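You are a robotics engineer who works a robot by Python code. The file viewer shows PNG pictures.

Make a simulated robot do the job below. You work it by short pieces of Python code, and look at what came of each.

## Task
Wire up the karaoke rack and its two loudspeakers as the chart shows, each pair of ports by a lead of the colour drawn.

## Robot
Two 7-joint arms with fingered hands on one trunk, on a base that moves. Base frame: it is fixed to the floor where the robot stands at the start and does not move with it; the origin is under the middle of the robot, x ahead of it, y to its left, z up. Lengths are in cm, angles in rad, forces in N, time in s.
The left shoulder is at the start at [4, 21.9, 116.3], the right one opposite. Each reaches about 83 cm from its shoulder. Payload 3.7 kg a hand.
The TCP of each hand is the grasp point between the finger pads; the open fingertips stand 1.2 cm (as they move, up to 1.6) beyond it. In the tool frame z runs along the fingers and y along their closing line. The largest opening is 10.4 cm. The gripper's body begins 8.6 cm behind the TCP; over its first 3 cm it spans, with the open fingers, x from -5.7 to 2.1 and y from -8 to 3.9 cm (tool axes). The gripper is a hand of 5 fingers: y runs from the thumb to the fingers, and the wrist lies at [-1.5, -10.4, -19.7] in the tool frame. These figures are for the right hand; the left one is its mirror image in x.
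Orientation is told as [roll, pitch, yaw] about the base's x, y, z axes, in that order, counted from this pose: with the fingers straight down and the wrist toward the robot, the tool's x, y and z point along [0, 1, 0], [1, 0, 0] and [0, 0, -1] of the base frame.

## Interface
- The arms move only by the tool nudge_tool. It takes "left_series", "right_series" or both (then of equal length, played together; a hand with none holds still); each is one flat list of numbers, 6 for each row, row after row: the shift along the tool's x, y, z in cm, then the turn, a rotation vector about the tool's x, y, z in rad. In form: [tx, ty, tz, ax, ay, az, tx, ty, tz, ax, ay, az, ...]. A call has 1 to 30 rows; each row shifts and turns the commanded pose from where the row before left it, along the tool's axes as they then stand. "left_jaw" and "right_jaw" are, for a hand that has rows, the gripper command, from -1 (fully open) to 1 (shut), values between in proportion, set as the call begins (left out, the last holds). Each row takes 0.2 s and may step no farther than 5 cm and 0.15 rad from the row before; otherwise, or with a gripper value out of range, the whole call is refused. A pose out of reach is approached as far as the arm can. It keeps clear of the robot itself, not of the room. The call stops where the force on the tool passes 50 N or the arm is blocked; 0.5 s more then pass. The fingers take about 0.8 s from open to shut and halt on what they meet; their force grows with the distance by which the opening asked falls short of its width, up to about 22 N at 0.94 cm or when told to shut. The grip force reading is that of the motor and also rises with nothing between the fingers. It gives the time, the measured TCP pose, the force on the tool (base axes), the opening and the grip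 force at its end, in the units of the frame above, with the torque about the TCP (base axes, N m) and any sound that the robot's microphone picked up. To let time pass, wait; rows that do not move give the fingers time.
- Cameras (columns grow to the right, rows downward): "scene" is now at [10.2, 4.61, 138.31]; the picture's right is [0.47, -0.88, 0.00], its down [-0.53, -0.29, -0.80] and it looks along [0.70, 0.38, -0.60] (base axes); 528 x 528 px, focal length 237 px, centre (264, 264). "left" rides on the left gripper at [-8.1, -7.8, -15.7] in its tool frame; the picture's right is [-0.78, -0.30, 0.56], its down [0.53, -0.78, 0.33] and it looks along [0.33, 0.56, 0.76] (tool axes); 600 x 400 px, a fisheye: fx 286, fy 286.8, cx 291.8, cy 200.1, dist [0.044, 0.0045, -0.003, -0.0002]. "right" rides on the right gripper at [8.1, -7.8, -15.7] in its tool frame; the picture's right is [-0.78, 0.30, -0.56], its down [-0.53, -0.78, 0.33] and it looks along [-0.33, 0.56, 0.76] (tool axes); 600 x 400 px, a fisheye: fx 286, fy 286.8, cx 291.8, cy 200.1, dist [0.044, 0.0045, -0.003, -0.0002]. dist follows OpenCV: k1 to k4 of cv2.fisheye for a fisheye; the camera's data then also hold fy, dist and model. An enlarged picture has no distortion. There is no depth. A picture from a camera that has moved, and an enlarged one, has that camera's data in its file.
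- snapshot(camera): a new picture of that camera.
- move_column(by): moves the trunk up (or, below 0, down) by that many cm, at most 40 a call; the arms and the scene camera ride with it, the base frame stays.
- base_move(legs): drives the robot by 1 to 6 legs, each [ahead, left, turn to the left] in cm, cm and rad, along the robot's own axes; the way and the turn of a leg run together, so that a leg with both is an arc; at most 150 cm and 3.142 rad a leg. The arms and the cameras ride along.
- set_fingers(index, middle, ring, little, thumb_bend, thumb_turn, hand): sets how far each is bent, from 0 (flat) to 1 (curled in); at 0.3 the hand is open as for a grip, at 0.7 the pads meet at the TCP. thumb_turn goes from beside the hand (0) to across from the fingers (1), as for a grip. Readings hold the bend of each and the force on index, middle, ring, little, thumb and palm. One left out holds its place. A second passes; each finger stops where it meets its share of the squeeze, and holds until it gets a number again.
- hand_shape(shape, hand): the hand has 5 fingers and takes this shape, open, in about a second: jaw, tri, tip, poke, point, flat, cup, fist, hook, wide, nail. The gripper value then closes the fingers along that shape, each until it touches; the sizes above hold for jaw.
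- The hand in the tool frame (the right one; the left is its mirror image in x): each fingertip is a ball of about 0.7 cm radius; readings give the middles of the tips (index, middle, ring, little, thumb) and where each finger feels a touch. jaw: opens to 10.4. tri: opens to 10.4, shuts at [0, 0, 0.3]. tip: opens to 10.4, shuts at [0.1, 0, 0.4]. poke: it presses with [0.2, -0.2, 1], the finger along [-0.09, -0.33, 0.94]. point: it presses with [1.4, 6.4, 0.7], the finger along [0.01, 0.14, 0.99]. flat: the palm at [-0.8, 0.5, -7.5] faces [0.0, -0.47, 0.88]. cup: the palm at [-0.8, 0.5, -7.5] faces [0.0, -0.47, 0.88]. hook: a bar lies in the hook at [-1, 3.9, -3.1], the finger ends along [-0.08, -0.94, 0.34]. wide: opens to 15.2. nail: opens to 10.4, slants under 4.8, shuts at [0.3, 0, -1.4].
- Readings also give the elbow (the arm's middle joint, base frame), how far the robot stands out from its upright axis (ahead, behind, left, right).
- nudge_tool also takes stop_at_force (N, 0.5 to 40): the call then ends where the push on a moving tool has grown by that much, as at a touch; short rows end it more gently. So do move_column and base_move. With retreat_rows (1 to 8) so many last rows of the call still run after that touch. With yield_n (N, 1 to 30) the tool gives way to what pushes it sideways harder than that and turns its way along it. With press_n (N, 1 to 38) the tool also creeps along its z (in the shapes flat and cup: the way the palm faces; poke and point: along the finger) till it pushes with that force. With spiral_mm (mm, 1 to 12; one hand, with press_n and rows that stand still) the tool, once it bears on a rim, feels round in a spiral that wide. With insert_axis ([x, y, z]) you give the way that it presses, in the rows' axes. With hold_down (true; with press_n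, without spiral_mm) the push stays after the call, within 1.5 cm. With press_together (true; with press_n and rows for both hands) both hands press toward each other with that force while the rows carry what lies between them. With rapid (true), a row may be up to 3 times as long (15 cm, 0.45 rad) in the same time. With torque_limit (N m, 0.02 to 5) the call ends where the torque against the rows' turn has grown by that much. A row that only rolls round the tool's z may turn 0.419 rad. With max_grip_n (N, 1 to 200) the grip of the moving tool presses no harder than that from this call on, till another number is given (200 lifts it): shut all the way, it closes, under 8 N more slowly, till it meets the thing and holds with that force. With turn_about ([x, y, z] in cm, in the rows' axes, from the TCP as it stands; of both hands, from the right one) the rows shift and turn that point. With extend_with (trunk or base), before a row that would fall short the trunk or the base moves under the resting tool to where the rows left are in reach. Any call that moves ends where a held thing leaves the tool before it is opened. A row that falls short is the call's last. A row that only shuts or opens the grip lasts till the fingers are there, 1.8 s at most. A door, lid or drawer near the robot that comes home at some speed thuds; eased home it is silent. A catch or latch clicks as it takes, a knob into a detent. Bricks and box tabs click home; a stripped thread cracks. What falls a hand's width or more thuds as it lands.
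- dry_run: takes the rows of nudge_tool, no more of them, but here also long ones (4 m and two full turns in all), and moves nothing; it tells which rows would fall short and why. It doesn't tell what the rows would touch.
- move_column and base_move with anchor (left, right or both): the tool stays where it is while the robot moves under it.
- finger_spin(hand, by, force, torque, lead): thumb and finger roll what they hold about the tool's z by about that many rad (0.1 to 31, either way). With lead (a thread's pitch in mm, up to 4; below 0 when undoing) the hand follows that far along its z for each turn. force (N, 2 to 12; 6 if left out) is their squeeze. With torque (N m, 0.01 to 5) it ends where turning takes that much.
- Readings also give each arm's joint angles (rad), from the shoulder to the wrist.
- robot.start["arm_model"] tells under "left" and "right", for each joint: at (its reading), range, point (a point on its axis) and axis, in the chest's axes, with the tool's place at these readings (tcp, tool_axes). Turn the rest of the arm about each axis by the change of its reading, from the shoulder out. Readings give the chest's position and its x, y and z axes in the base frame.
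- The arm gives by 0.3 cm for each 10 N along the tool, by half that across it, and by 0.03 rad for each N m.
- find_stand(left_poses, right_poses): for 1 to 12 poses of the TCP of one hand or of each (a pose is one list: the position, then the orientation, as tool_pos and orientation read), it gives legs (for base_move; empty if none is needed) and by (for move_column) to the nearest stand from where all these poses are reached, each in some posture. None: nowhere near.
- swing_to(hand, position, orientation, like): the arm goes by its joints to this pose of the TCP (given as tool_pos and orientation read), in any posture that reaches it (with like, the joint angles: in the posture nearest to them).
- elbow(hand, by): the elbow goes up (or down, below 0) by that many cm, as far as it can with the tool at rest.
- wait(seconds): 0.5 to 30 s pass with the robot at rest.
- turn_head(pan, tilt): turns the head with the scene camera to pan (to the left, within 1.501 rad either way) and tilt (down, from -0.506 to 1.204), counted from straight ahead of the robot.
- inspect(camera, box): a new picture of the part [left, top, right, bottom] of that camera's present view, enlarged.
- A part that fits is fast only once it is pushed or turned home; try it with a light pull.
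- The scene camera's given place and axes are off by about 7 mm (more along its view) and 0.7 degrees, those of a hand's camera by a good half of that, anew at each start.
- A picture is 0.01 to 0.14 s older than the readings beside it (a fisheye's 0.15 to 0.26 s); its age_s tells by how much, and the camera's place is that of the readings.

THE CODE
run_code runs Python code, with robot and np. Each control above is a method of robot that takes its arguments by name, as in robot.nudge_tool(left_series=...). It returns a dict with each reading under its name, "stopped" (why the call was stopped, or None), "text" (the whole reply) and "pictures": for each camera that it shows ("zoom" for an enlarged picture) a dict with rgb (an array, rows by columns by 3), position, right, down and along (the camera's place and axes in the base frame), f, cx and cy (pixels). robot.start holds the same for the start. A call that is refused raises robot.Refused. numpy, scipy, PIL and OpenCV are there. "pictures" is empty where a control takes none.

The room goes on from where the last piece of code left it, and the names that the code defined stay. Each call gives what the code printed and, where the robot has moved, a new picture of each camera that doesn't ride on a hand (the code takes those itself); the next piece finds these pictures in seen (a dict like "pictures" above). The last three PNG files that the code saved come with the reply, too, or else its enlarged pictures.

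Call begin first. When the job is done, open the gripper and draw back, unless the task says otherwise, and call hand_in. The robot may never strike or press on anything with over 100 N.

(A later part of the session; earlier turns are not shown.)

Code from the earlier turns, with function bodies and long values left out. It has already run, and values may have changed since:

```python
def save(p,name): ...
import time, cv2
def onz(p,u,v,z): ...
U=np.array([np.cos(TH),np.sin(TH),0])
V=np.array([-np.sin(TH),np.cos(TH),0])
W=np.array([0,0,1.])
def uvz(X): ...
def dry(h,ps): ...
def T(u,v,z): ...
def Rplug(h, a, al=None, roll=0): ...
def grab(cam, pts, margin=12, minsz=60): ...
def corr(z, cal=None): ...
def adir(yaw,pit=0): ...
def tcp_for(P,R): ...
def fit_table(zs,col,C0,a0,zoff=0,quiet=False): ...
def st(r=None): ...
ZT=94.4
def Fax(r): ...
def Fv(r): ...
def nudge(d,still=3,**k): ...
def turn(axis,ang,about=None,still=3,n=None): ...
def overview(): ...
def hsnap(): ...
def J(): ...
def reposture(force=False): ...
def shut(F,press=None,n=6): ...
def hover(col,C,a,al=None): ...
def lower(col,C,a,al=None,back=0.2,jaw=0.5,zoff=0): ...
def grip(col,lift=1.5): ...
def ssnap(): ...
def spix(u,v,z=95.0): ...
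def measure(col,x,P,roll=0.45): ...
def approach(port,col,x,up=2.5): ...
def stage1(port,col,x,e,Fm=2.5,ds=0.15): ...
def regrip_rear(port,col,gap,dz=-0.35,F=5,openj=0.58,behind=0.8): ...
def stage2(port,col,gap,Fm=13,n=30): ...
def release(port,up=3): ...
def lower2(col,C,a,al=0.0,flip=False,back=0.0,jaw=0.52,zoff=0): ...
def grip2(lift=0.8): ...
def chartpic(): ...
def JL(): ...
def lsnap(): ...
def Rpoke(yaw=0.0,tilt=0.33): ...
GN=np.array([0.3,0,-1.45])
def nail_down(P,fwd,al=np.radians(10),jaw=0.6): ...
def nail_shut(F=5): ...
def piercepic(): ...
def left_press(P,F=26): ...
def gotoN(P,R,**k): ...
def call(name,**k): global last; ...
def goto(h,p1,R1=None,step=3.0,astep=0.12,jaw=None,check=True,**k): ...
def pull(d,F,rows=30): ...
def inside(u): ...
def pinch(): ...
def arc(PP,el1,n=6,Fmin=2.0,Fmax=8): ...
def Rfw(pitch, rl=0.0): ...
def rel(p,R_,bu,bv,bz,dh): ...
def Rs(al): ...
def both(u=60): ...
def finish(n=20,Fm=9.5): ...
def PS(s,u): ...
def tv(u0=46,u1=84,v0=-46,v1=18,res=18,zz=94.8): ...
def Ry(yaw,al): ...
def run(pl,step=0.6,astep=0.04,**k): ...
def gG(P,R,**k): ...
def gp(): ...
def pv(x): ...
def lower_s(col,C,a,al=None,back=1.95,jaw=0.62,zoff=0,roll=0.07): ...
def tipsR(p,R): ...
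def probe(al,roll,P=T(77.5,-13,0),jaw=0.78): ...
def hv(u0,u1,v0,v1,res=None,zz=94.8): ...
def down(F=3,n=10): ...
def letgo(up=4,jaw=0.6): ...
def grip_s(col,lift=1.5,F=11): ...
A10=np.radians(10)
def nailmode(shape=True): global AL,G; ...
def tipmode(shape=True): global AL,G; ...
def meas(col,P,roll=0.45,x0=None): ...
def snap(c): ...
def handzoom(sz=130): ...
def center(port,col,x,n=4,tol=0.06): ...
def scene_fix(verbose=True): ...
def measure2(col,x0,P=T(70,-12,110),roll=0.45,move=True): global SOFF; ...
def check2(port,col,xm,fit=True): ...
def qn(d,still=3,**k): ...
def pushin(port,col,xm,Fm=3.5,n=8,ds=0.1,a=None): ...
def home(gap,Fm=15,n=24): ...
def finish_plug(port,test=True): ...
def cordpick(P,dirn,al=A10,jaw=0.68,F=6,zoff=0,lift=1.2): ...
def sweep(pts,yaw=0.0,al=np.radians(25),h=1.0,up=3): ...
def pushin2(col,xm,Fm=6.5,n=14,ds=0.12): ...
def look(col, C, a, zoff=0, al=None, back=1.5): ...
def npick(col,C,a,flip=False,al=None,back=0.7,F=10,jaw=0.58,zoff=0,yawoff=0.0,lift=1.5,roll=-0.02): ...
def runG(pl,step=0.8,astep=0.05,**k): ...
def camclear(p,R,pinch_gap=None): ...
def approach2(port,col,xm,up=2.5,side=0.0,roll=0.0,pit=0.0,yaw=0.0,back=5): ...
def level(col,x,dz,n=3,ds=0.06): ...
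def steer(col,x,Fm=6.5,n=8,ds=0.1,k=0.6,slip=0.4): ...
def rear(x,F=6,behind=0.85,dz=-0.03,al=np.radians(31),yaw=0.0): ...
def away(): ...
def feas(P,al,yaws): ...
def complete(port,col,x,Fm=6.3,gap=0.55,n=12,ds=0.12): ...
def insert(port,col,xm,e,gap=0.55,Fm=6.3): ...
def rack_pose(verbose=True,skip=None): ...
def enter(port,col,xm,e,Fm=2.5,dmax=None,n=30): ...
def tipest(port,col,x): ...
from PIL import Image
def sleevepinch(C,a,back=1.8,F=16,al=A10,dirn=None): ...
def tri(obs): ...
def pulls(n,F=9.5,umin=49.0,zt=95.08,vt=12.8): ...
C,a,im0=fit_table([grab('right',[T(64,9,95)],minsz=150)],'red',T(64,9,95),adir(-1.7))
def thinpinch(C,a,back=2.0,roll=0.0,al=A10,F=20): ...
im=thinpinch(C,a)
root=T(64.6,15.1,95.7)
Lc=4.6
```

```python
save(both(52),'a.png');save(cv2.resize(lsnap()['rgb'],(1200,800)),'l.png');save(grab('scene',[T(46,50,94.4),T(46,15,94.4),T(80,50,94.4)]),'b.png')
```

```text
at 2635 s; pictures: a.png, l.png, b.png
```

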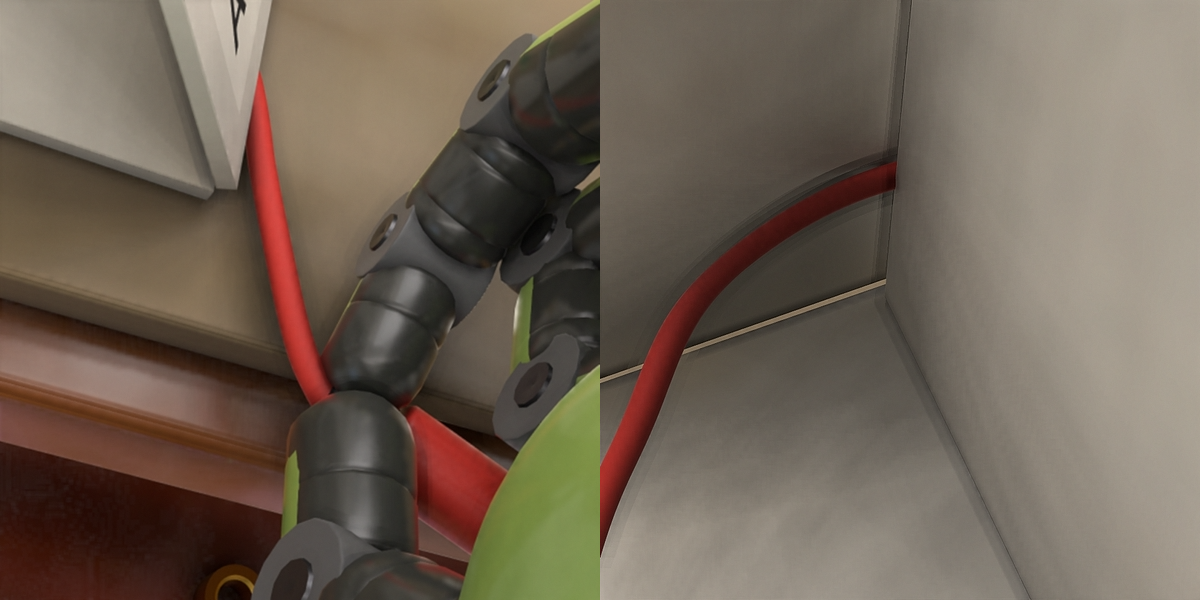

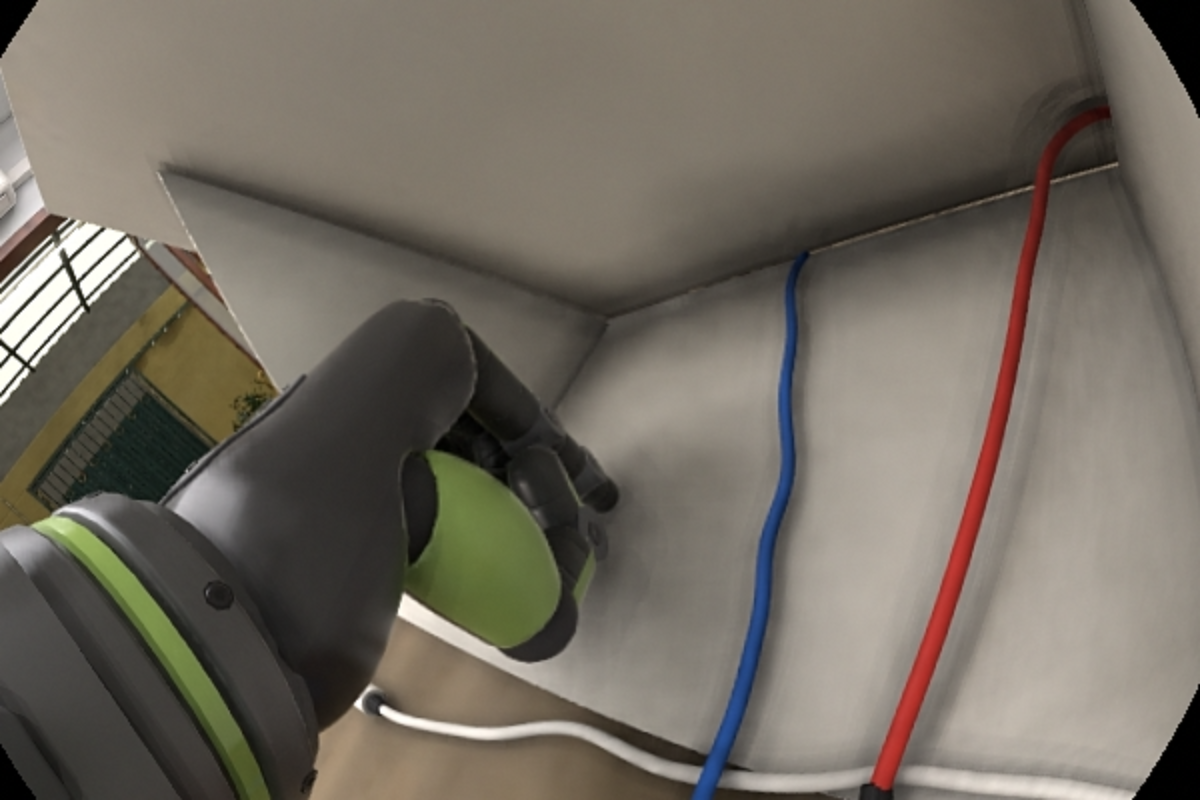

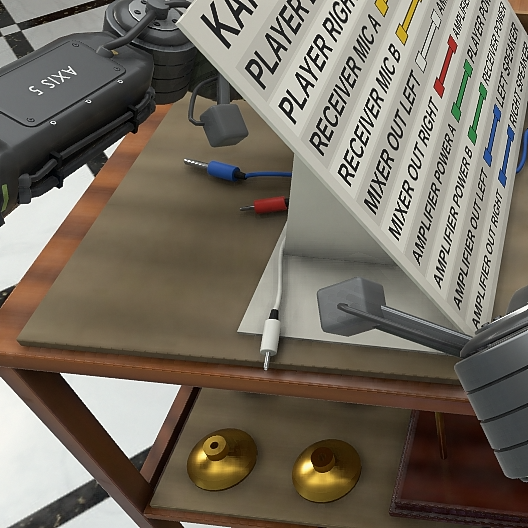

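```python
pulls(1,F=10.5,umin=47.0,zt=95.7,vt=13.2)
def finish(n=20,Fm=9.8):
    r=nudge([0.0,1.0,0],still=2)
    for i in range(n):
        F=Fv(r)
        r=nudge([-0.35 if F[0]<6.5 else (-0.2 if F[0]<Fm else 0),0.1 if uvz(pinch())[1]<14.5 else 0,0],still=6)
        if r['stopped'] or (np.linalg.norm(Fv(r))<3.0 and i>1): break
finish()
save(both(52),'a.png')
```

```text
t 2641.0 tcp [47.31 13.07 94.28] F [ 9.07  2.45 -1.15] ff 28.8 20.7 L [-5.72, 0.31, 28.52] []
   g [47.05 13.25 95.62] w 0.0
tcp [47.12 13.98 94.27] F [ 5.87  0.56 -0.63] w 0.0 ff 28.7 21.5 [0.33, 0.65, -1.21] [0.38, -0.76, -1.44] []
tcp [46.92 14.14 94.43] F [ 7.16  0.36 -0.84] w 0.0 ff 28.6 21.3 [0.33, 0.65, -1.21] [0.38, -0.76, -1.44] []
tcp [46.76 14.27 94.27] F [ 7.59  0.22 -1.16] w 0.0 ff 28.4 21.1 [0.33, 0.65, -1.21] [0.38, -0.76, -1.44] []
tcp [46.44 14.36 94.31] F [ 7.83  0.07 -1.19] w 0.0 ff 28.5 21.0 [0.33, 0.65, -1.21] [0.38, -0.76, -1.44] []
tcp [46.29 14.42 94.34] F [ 8.29 -0.15 -1.  ] w 0.0 ff 28.6 21.0 [0.33, 0.65, -1.21] [0.38, -0.76, -1.44] []
tcp [46.07 14.48 94.31] F [ 7.92 -0.36 -1.2 ] w 0.0 ff 28.8 21.0 [0.33, 0.65, -1.21] [0.38, -0.76, -1.44] []
tcp [45.88 14.37 94.38] F [ 8.9  -0.01 -1.2 ] w 0.0 ff 28.5 20.9 [0.33, 0.65, -1.21] [0.38, -0.76, -1.44] []
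tcp [45.25 14.58 94.41] F [ 7.43 -0.03 -0.69] w 0.0 ff 25.8 22.3 [0.38, 0.6, -1.29] [0.42, -0.9, -1.56] []
tcp [45.08 14.67 94.45] F [2.79 0.46 0.56] w 0.0 ff 25.9 22.2 [0.38, 0.6, -1.29] [0.42, -0.9, -1.56] []
at 2654 s; pictures: scene, a.png
```

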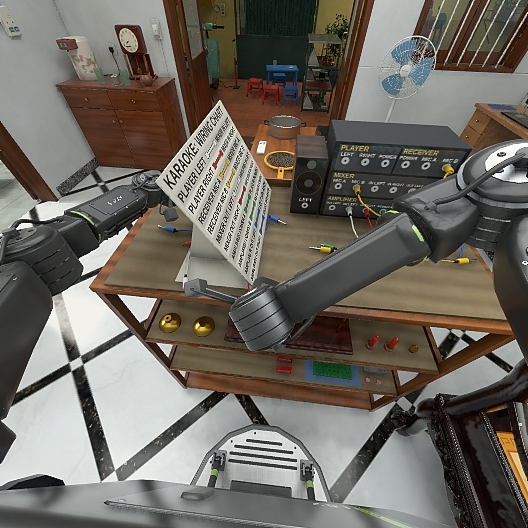

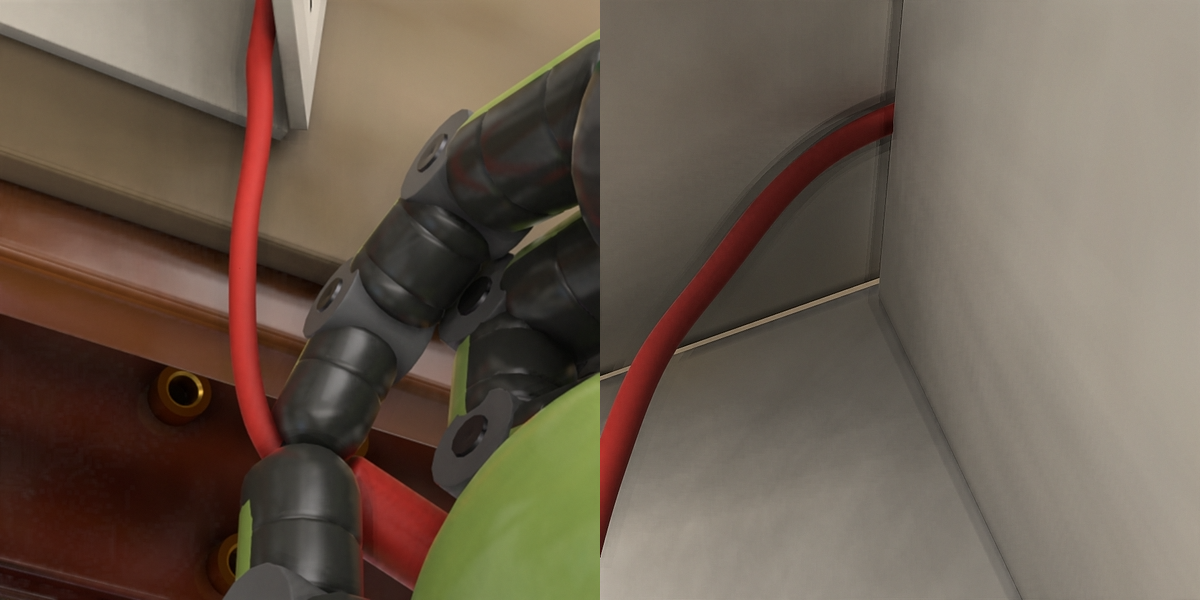

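```python
def PS0(s,u): return T(u,15.7+0.5*s,94.7+0.866*s)
pl=[(PS0(8,41),0.45),(PS0(12.6,43),0.7),(PS0(16,45),0.9),(PS0(24,45),1.05),(PS0(30,45.5),1.05),(PS0(35,46),1.05)]
d=dry('right',[(P-Rs(a_)@GN,Rs(a_)) for P,a_ in pl]);print(d['text'][:200]);ims=[]
if d['text'].startswith('every'):
  for P,a_ in pl:
    r=gotoN(P,Rs(a_),step=0.5,astep=0.04,stop_at_force=6,check=False);stp=r['stopped'];r=call('wait',seconds=0.5);print(uvz(pinch()),Fv(r),r['right_finger forces'][0]);ims.append(lsnap()['rgb'])
    if np.linalg.norm(Fv(r))>6.5: break
save(np.hstack(ims[-2:]),'l.png');save(cv2.resize(hsnap()['rgb'],(1200,800)),'r.png');J()
```

```text
every row is in reach
right fingertips at the last pose, as now bent (base frame): [[36.3, 44.3, 124.8], [36.7, 39.7, 126.0], [36.8, 38.3, 124.9], [36.9, 37.2, 124.1], [34.9, 43.7, 124.9]]
[ 41.16  19.77 101.4 ] [ 1.16 -0.41 -0.28] 25.4
[ 42.76  22.04 105.54] [ 1.27 -0.53 -1.3 ] 25.3
[ 45.11  23.56 108.61] [ 1.19 -0.4  -1.44] 25.1
[ 44.96  27.77 115.42] [ 1.52 -0.91 -1.95] 25.1
[ 45.38  30.55 120.63] [ 1.19 -1.75 -2.56] 25.6
[ 46.1   33.18 124.99] [ 2.27 -3.22 -5.32] 25.4
q [1.899, 0.066, -1.475, 1.908, -2.32, 1.054, -0.576] elbow [ 42.18 -12.39 131.5 ]
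at 2676 s; pictures: scene, l.png, r.png
```

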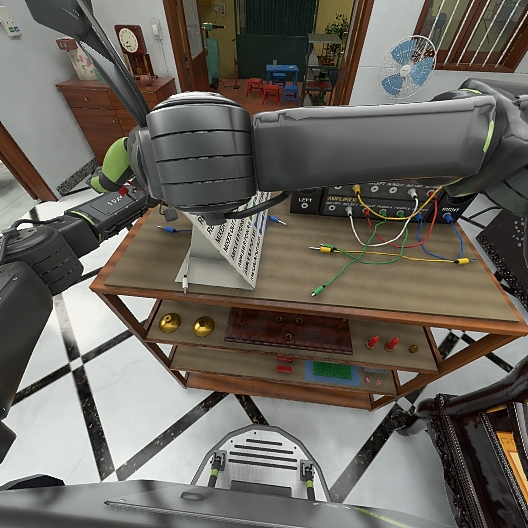

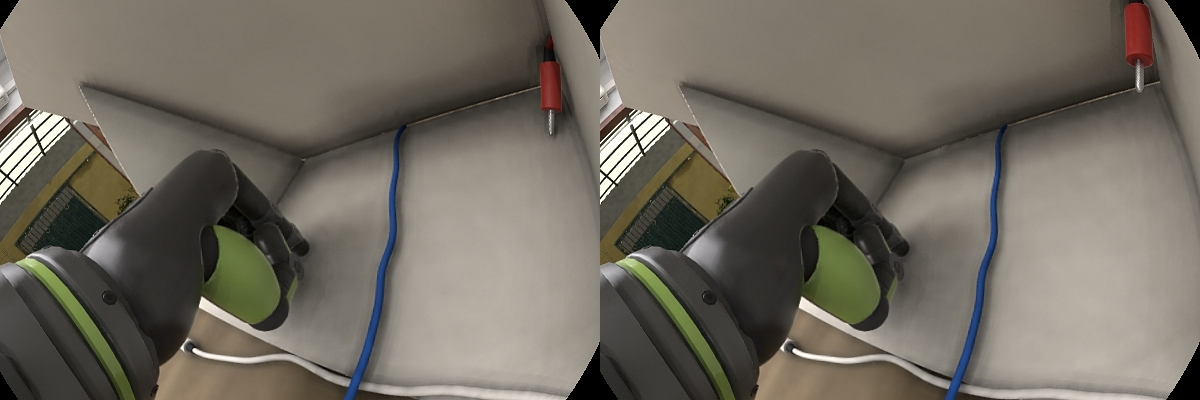

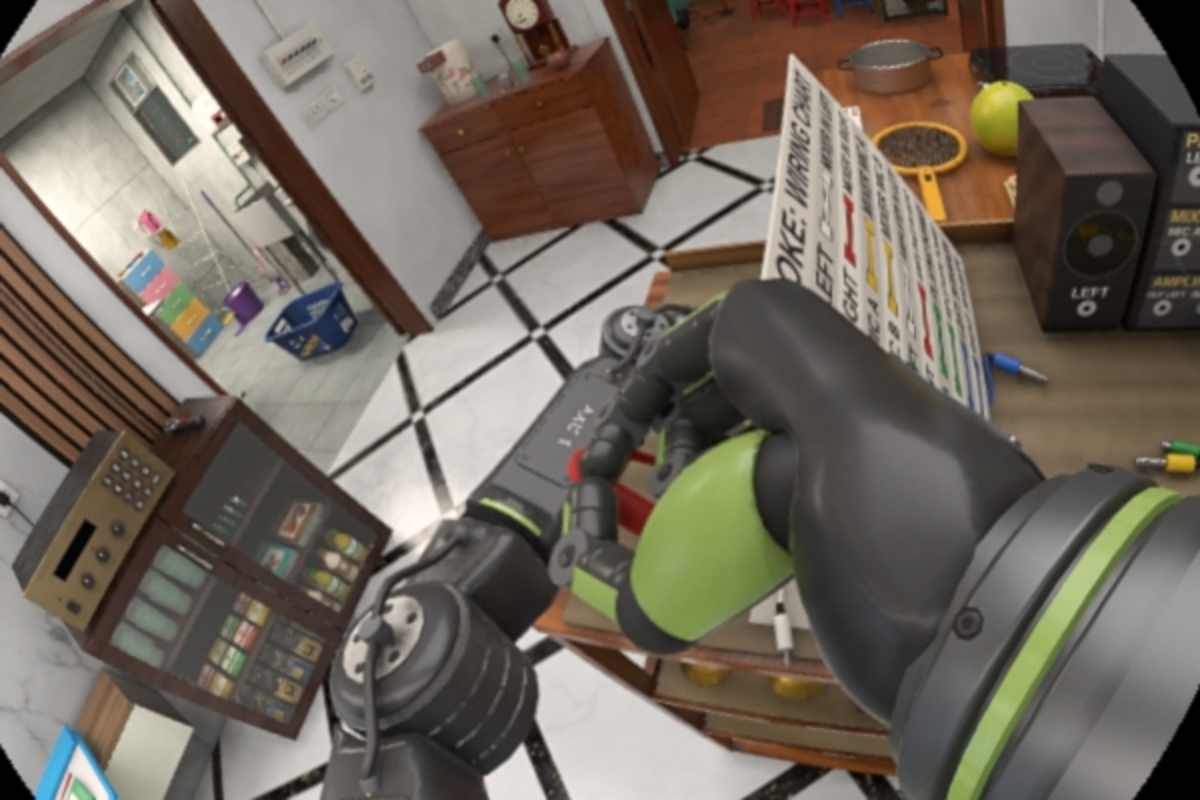

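```python
for s_,u_ in [(36.3,50),(37.5,52),(39,53.5),(41,55)]:
    r=gotoN(PS(s_,u_),Rs(1.05),step=0.5,astep=0.04,stop_at_force=5,check=False);r=call('wait',seconds=0.5);print(uvz(pinch()),Fv(r),r['right_finger forces'][0])
    if np.linalg.norm(Fv(r))>8: break
else:
  for s_,u_ in [(42.5,55.5),(44,56),(45.5,56),(47,56.5),(48.5,57),(50,57),(51.5,57),(53,57)]:
    r=gotoN(PS(s_,u_)+0.4*V,Rs(1.05),step=0.2,astep=0.04,stop_at_force=5,check=False);r=call('wait',seconds=0.5);print(uvz(pinch()),Fv(r),r['right_finger forces'][0])
    if np.linalg.norm(Fv(r))>8 or np.linalg.norm(Fv(r))<1: break
save(cv2.resize(lsnap()['rgb'],(1200,800)),'l.png');save(grab('scene',[T(50,40,130),T(55,15,94),T(55,35,94)]),'a.png');J()
```

```text
[ 49.83  34.72 125.85] [ 1.98 -3.14 -4.71] 26.0
[ 51.93  34.81 126.95] [ 1.21 -2.91 -4.25] 26.1
[ 53.45  35.89 128.1 ] [ 0.72 -3.04 -5.31] 26.3
[ 55.08  36.88 130.17] [ 0.4  -2.73 -4.47] 26.5
[ 55.56  38.04 131.38] [ 0.36 -2.86 -3.9 ] 26.7
[ 56.12  38.62 132.42] [ 0.12 -1.8  -3.39] 27.1
[ 55.74  39.45 134.11] [ 0.03 -1.61 -3.28] 27.1
[ 56.64  40.17 135.19] [ 0.5  -1.81 -3.1 ] 27.1
[ 57.01  41.03 136.33] [-0.05 -1.63 -2.77] 27.1
[ 56.85  41.63 138.12] [ 0.05 -0.08 -0.36] 23.4
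q [2.145, -0.262, -1.504, 0.956, -1.651, 0.778, -1.267] elbow [ 37.21  -2.19 138.29]
at 2702 s; pictures: scene, l.png, a.png
```

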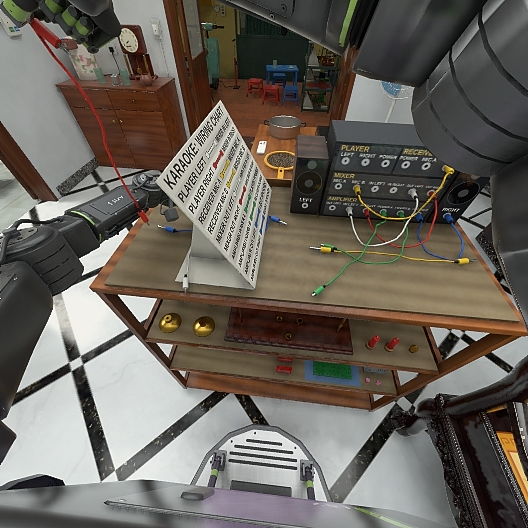

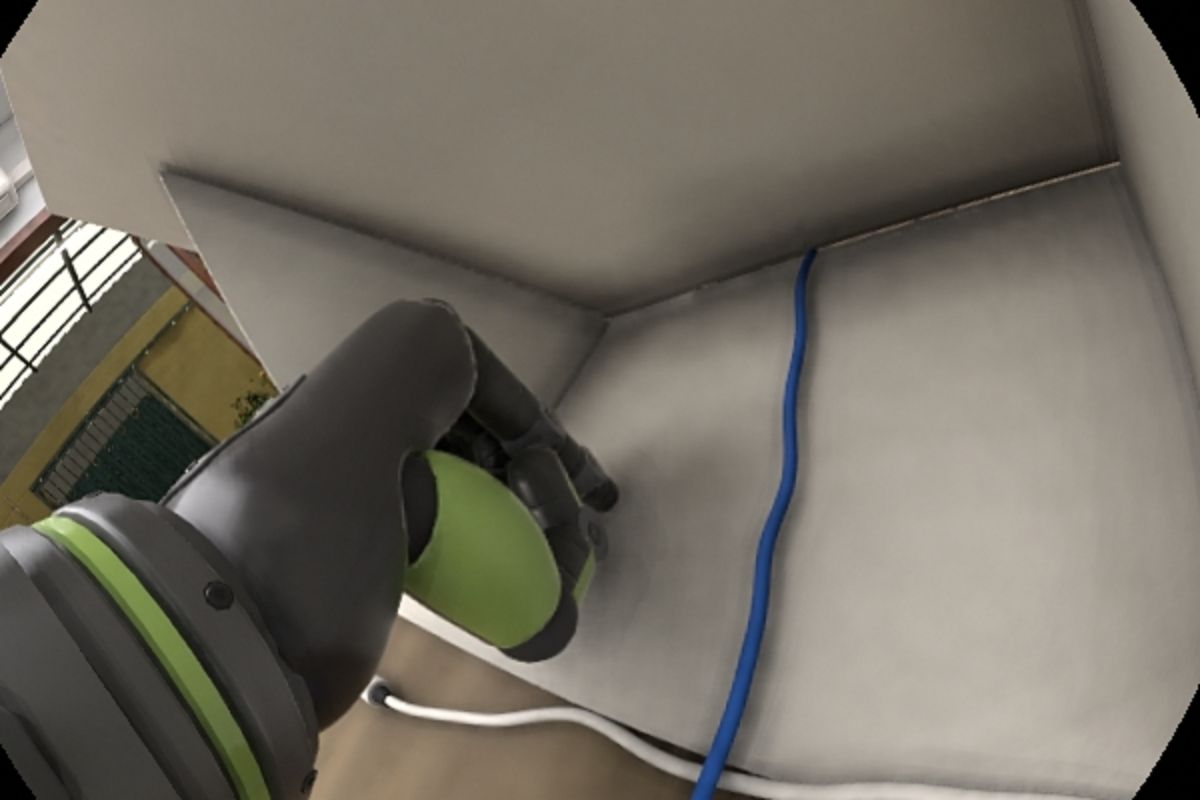

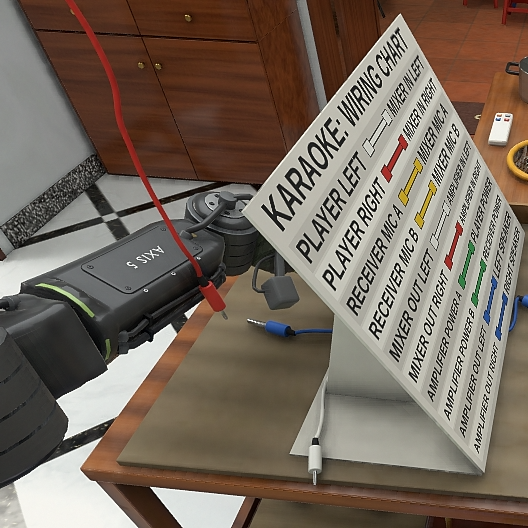

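```python
r=shut(14,n=2)
run([(T(55,38,138),Rs(1.05)),(T(44,33,138),Rs(1.05)),(T(45,18,138),Rs(1.0)),(T(50,4,138),Rs(0.9)),(T(55,-6,136),Rs(0.8))],step=0.7)
call('wait',seconds=3);J()
zs=grab('scene',[T(48,16,94.4),T(48,-25,94.4),T(60,-6,125)]);save(zs,'a.png');zr=hsnap();save(cv2.resize(zr['rgb'],(1200,800)),'r.png')
```

```text
[ 55.02  37.98 137.98] [-0.29  0.07  0.1 ] 19.6
[ 43.96  32.97 137.93] [ 0.03  0.51 -0.8 ] 19.4
[ 44.92  18.01 138.01] [-0.36  0.2  -0.2 ] 19.4
[ 49.97   3.93 138.  ] [-0.27 -0.24 -0.2 ] 19.4
[ 55.18  -5.94 135.85] [-0.66 -0.14 -0.1 ] 19.2
q [2.128, 1.004, -1.419, 1.724, -1.22, 1.145, -1.995] elbow [ 27.95 -38.01 131.49]
at 2726 s; pictures: scene, a.png, r.png
```

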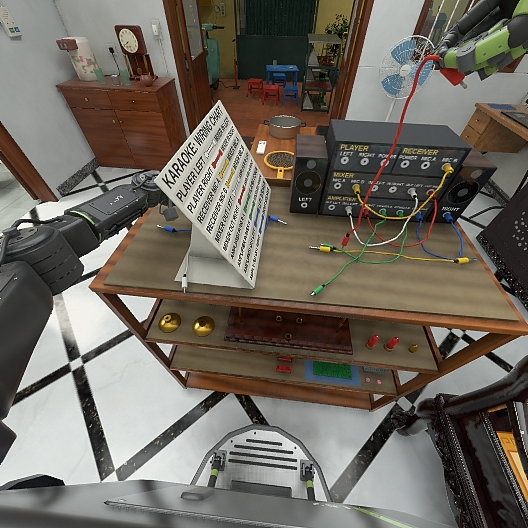

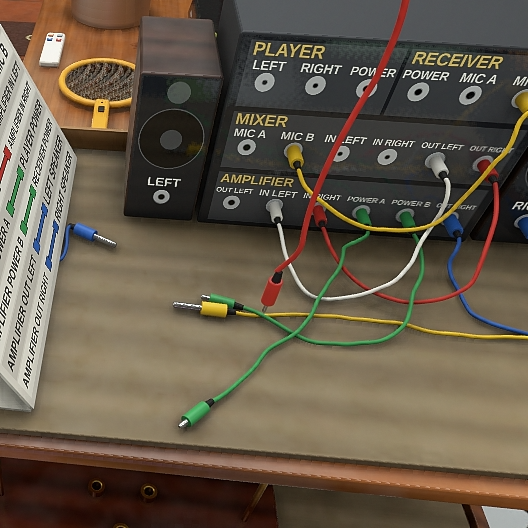

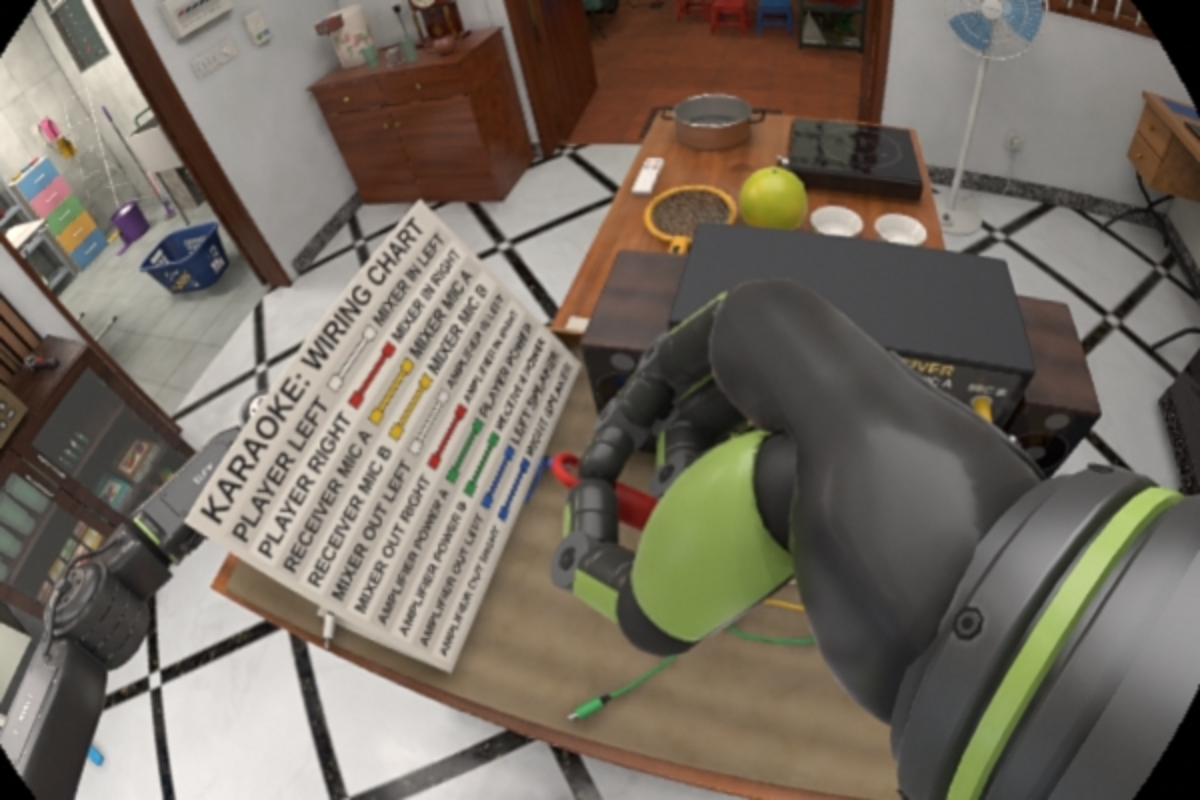

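```python
zc=corr(zs)
for zz in (99,100,101,102,103): print(uvz(onz(zc,265,311,zz)))
run([(T(54.5,-8.5,132),Rs(0.7))],step=0.3);call('wait',seconds=2)
zs=grab('scene',[T(48,6,94.4),T(48,-20,94.4),T(66,-6,94.4)]);save(zs,'a.png')
```

```text
[62.1 -5.8 99. ]
[ 61.06  -5.4  100.  ]
[ 60.03  -5.   101.  ]
[ 58.99  -4.6  102.  ]
[ 57.96  -4.2  103.  ]
[ 54.46  -8.51 131.82] [-0.29  0.9  -0.6 ] 19.2
at 2733 s; pictures: scene, a.png
```

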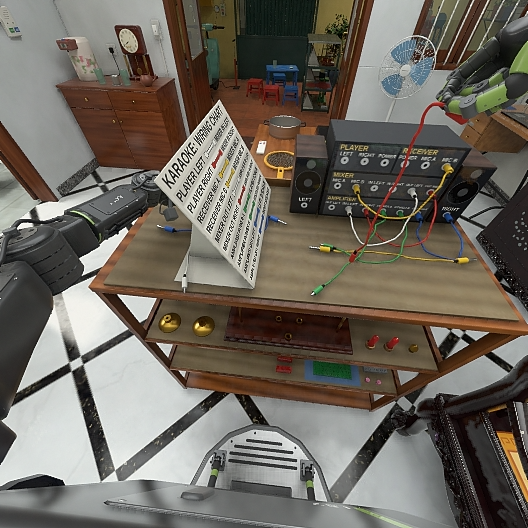

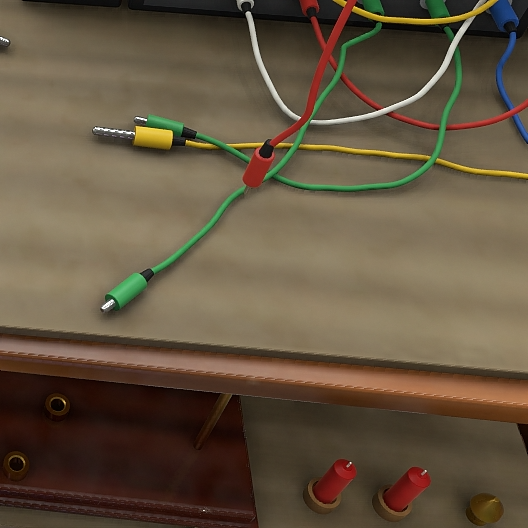

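```python
zc=corr(zs)
for zz in (96,97,98,99): print(uvz(onz(zc,246,192,zz)))
run([(T(52.3,-9.5,131),Rs(0.7))],step=0.3);call('wait',seconds=1.5)
ims=[]
for P,a_ in [(T(52.3,-10,128.5),0.7),(T(53,-13,125.5),0.65),(T(54,-18,121),0.6)]:
    run([(P,Rs(a_))],step=0.4);call('wait',seconds=0.7);ims.append(grab('scene',[T(48,2,94.4),T(48,-20,94.4),T(64,-6,94.4)])['rgb'])
save(np.hstack(ims),'a.png')
```

```text
[60.37 -7.59 96.  ]
[59.45 -7.18 97.  ]
[58.52 -6.77 98.  ]
[57.59 -6.36 99.  ]
[ 52.32  -9.46 131.2 ] [ 1.12 -0.08  0.4 ] 19.2
[ 52.31 -10.07 128.36] [-0.51  0.03 -0.1 ] 19.2
[ 53.03 -13.15 125.46] [-0.07  0.12  0.4 ] 19.0
[ 54.05 -18.   121.13] [-0.19  0.05  0.  ] 18.9
at 2747 s; pictures: scene, a.png
```

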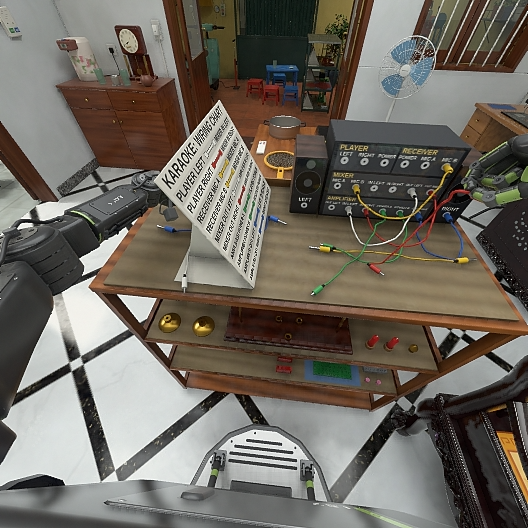

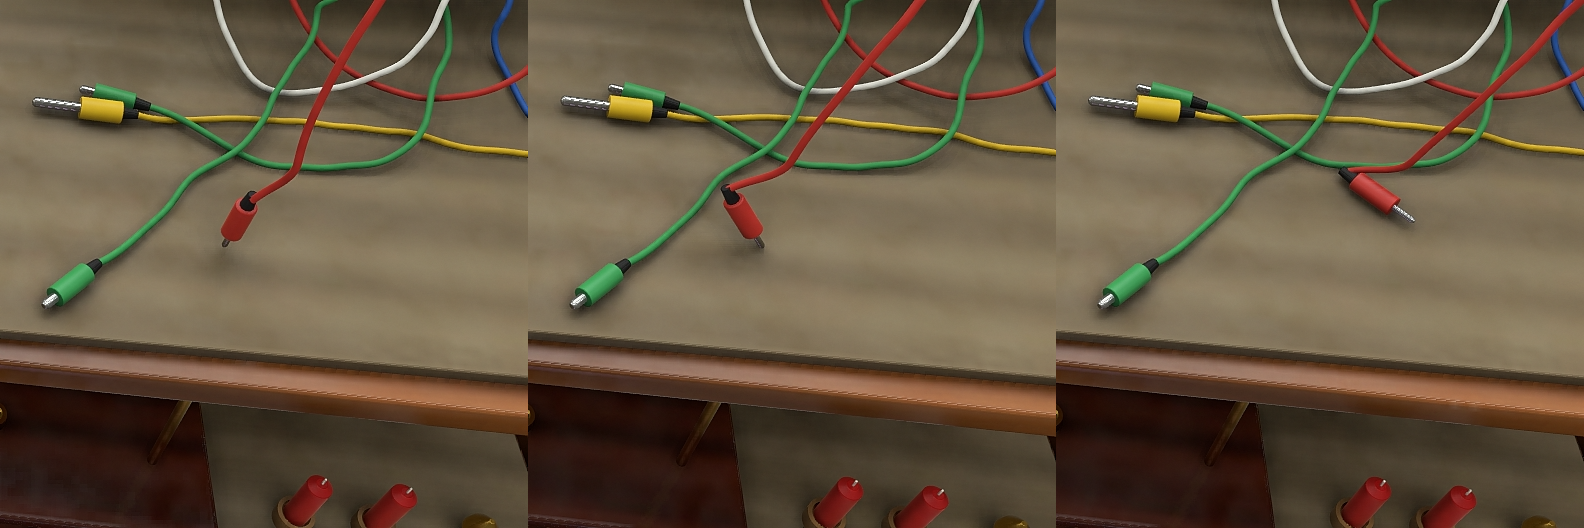

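```python
run([(T(53,-14,129),Rs(0.7)),(T(52,-7,131),Rs(0.7))],step=0.4);call('wait',seconds=2)
ims=[]
for P,a_ in [(T(51.5,-7.5,128),0.7),(T(51,-13,127),0.7),(T(51,-19,124.5),0.6),(T(52,-27,118),0.5)]:
    run([(P,Rs(a_))],step=0.4);call('wait',seconds=0.5);ims.append(grab('scene',[T(48,2,94.4),T(48,-20,94.4),T(64,-6,94.4)])['rgb'])
save(np.hstack(ims[1:]),'a.png');J()
```

```text
[ 52.85 -14.18 129.08] [ 0.94 -0.76  0.2 ] 19.0
[ 52.16  -6.81 130.82] [-0.24 -0.56 -1.8 ] 19.0
[ 51.53  -7.49 127.97] [-0.17  0.56 -0.3 ] 19.1
[ 50.9  -12.98 127.2 ] [-0.08 -0.7  -0.1 ] 18.8
[ 51.1 -19.1 124.3] [ 0.51 -0.44  0.  ] 18.6
[ 51.83 -26.96 118.06] [ 1.14  0.43 -0.5 ] 18.7
q [1.869, 1.531, -1.48, 1.831, -1.269, 1.173, -2.653] elbow [ 15.1  -43.98 122.54]
at 2775 s; pictures: scene, a.png
```

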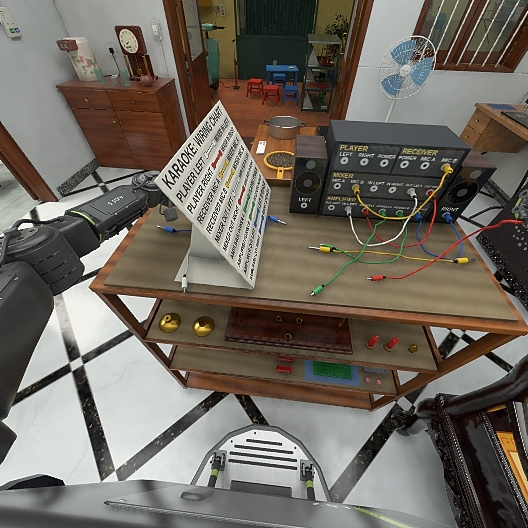

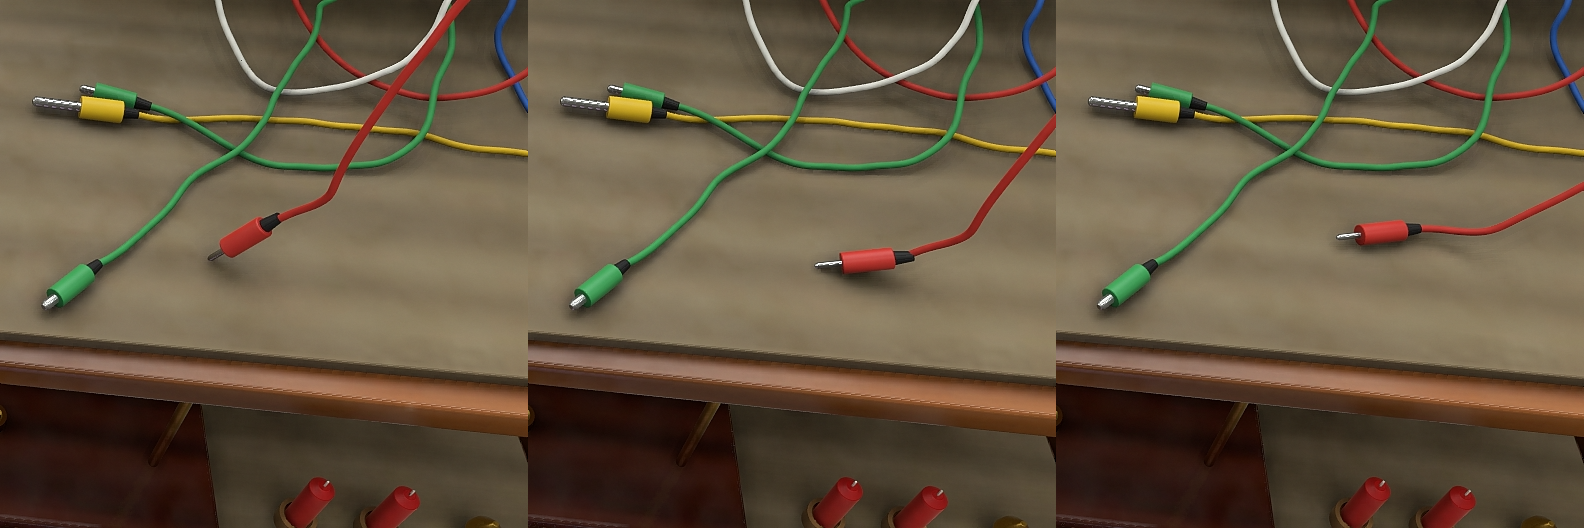

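```python
for yw in (1.57,1.3,1.0):
    pl=[(T(53,-31,109),Ry(yw,0.4)),(T(54.5,-34,101),Ry(yw,0.25)),(T(55,-35,95.5),Ry(yw,0.17))]
    d=dry('right',[(P-R@GN,R) for P,R in pl]);print(yw,d['text'][:200])
pl=[(T(53,-31,109),Ry(1.35,0.4)),(T(54.5,-34,101),Ry(1.3,0.25))]
run(pl,step=0.5);call('wait',seconds=1);J()
save(tv(),'a.png')
```

```text
1.57 every row is in reach
right fingertips at the last pose, as now bent (base frame): [[62.4, -19.5, 95.3], [62.2, -21.6, 99.7], [62.5, -23.3, 100.1], [62.6, -24.6, 100.4], [61.1, -19.9, 95.6]]
1.3 every row is in reach
right fingertips at the last pose, as now bent (base frame): [[62.5, -19.6, 95.3], [61.8, -21.6, 99.7], [61.5, -23.4, 100.1], [61.3, -24.6, 100.4], [61.1, -19.6, 95.6]]
1.0 every row is in reach
right fingertips at the last pose, as now bent (base frame): [[62.5, -19.8, 95.3], [61.2, -21.4, 99.7], [60.5, -23.1, 100.1], [59.9, -24.2, 100.4], [61.1, -19.4, 95.6]]
[ 52.85 -31.03 109.05] [ 0.14 -0.24 -0.2 ] 18.6
[ 54.62 -33.85 100.9 ] [-0.39 -0.73  0.  ] 18.5
q [1.557, 1.555, -1.662, 1.855, -1.817, 0.812, -2.393] elbow [ 14.67 -43.92 121.12]
at 2784 s; pictures: scene, a.png
```

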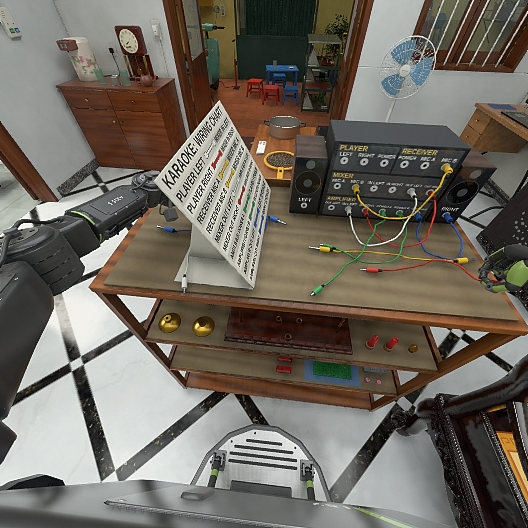

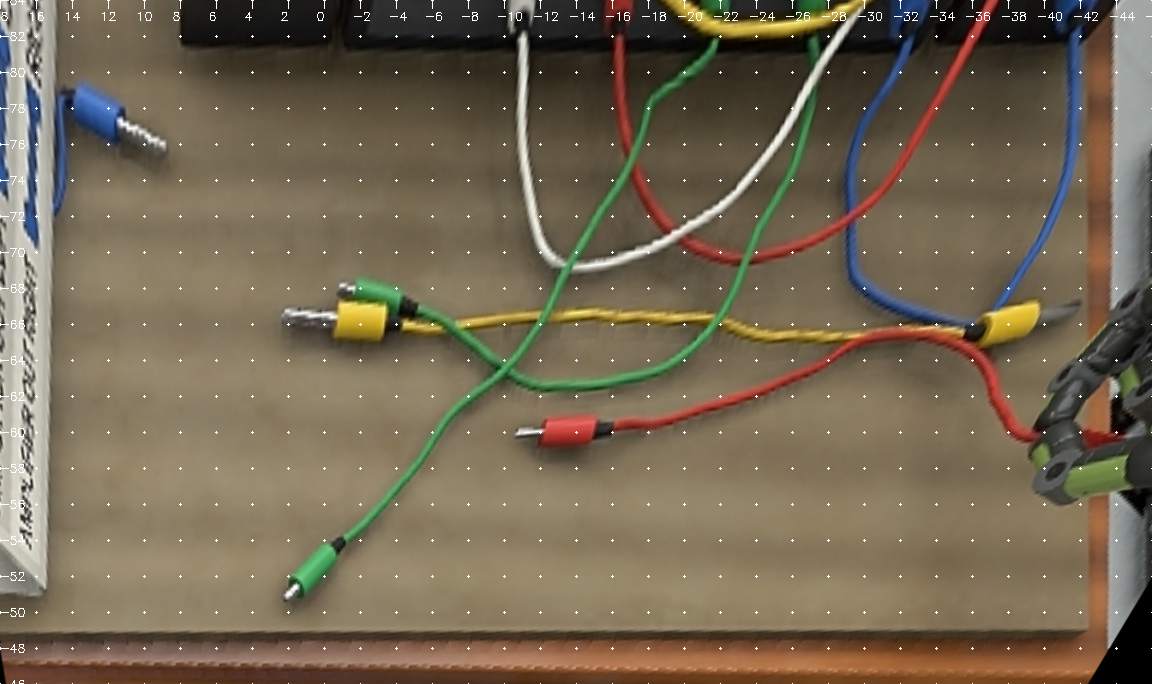

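```python
run([(T(53,-35.5,98),Ry(1.2,0.2)),(T(53,-35,96),Ry(1.2,0.17))],step=0.4,stop_at_force=3)
letgo(up=4);call('wait',seconds=1)
gG(T(58,-20,112),Ry(1.3,0.4),step=1.5);gG(T(70,5,104),Ry(1.57,0.25),step=1.5);call('wait',seconds=0.7)
save(grab('scene',[T(48,-5,94.4),T(48,-44,94.4),T(70,-44,94.4),T(70,-5,94.4)]),'a.png');save(hv(68,84,2,18),'b.png')
```

```text
[ 53.08 -35.67  98.15] [-0.02 -0.1  -0.4 ] 18.3
[ 53.04 -34.93  95.89] [ 1.06 -0.68 -0.2 ] 18.3
at 2803 s; pictures: scene, a.png, b.png
```

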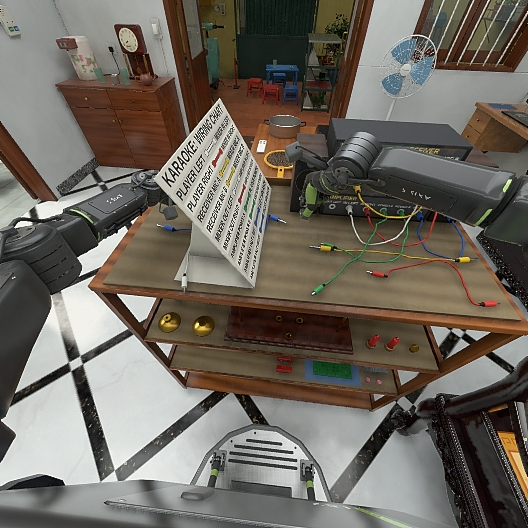

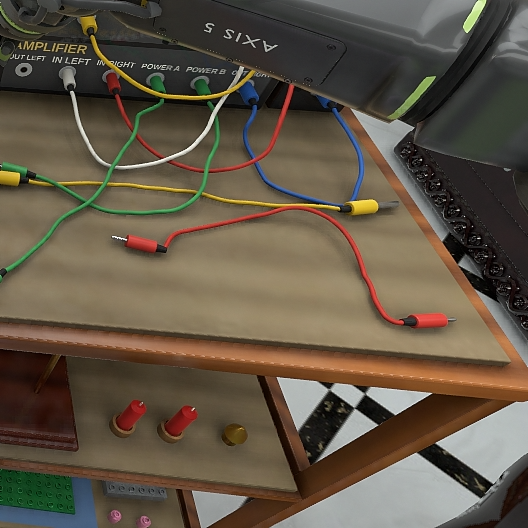

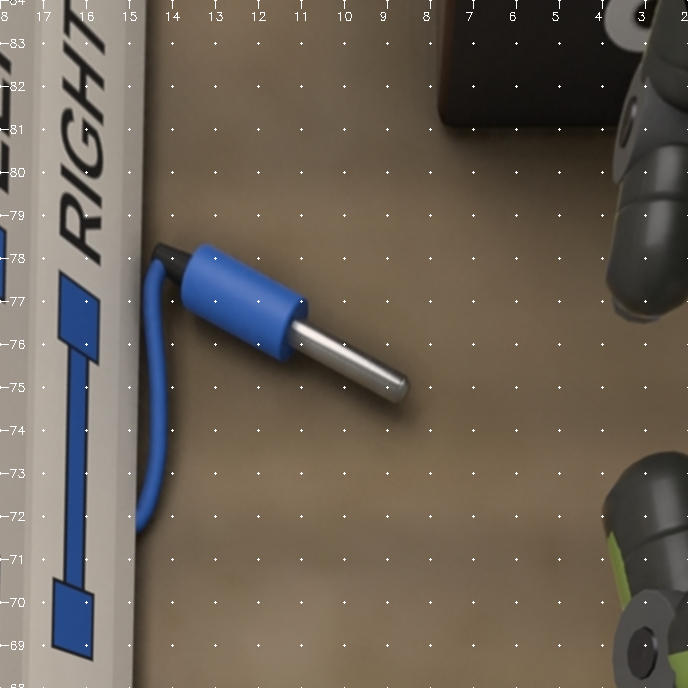

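```python
COL='blue'
C,a,im0=fit_table([grab('right',[T(76.9,12.3,95.2)],minsz=110)],'blue',T(76.9,12.3,95.2),adir(-2.06))
R=Rplug('right',adir(1.3),A10,roll=-0.02);P=C+0.25*a;P[2]=ZT+0.75
d=dry('right',[(tcp_for(P+4*W-2*V,R),R),(tcp_for(P,R),R)]);print(d['text'][:300])
if d['text'].startswith('every'):
    gG(P+4*W-1.0*V,R,step=0.8,jaw=0.5,stop_at_force=3,check=False);gG(P+1.5*W,R,step=0.5,stop_at_force=3,check=False);call('wait',seconds=0.5);J()
    save(np.hstack([im0,handzoom(200)['rgb']]),'a.png')
```

```text
blue C [76.8  12.3  95.08] yaw -2.076 medres 0.015
every row is in reach
right fingertips at the last pose, as now bent (base frame): [[73.1, 31.3, 94.9], [70.9, 29.5, 98.0], [70.5, 27.8, 98.6], [70.4, 26.6, 99.0], [69.4, 31.3, 95.0]]
q [1.499, -0.024, -1.717, 0.784, -2.124, 1.016, -1.785] elbow [ 43.83  -9.38 118.5 ]
at 2810 s; pictures: scene, a.png
```

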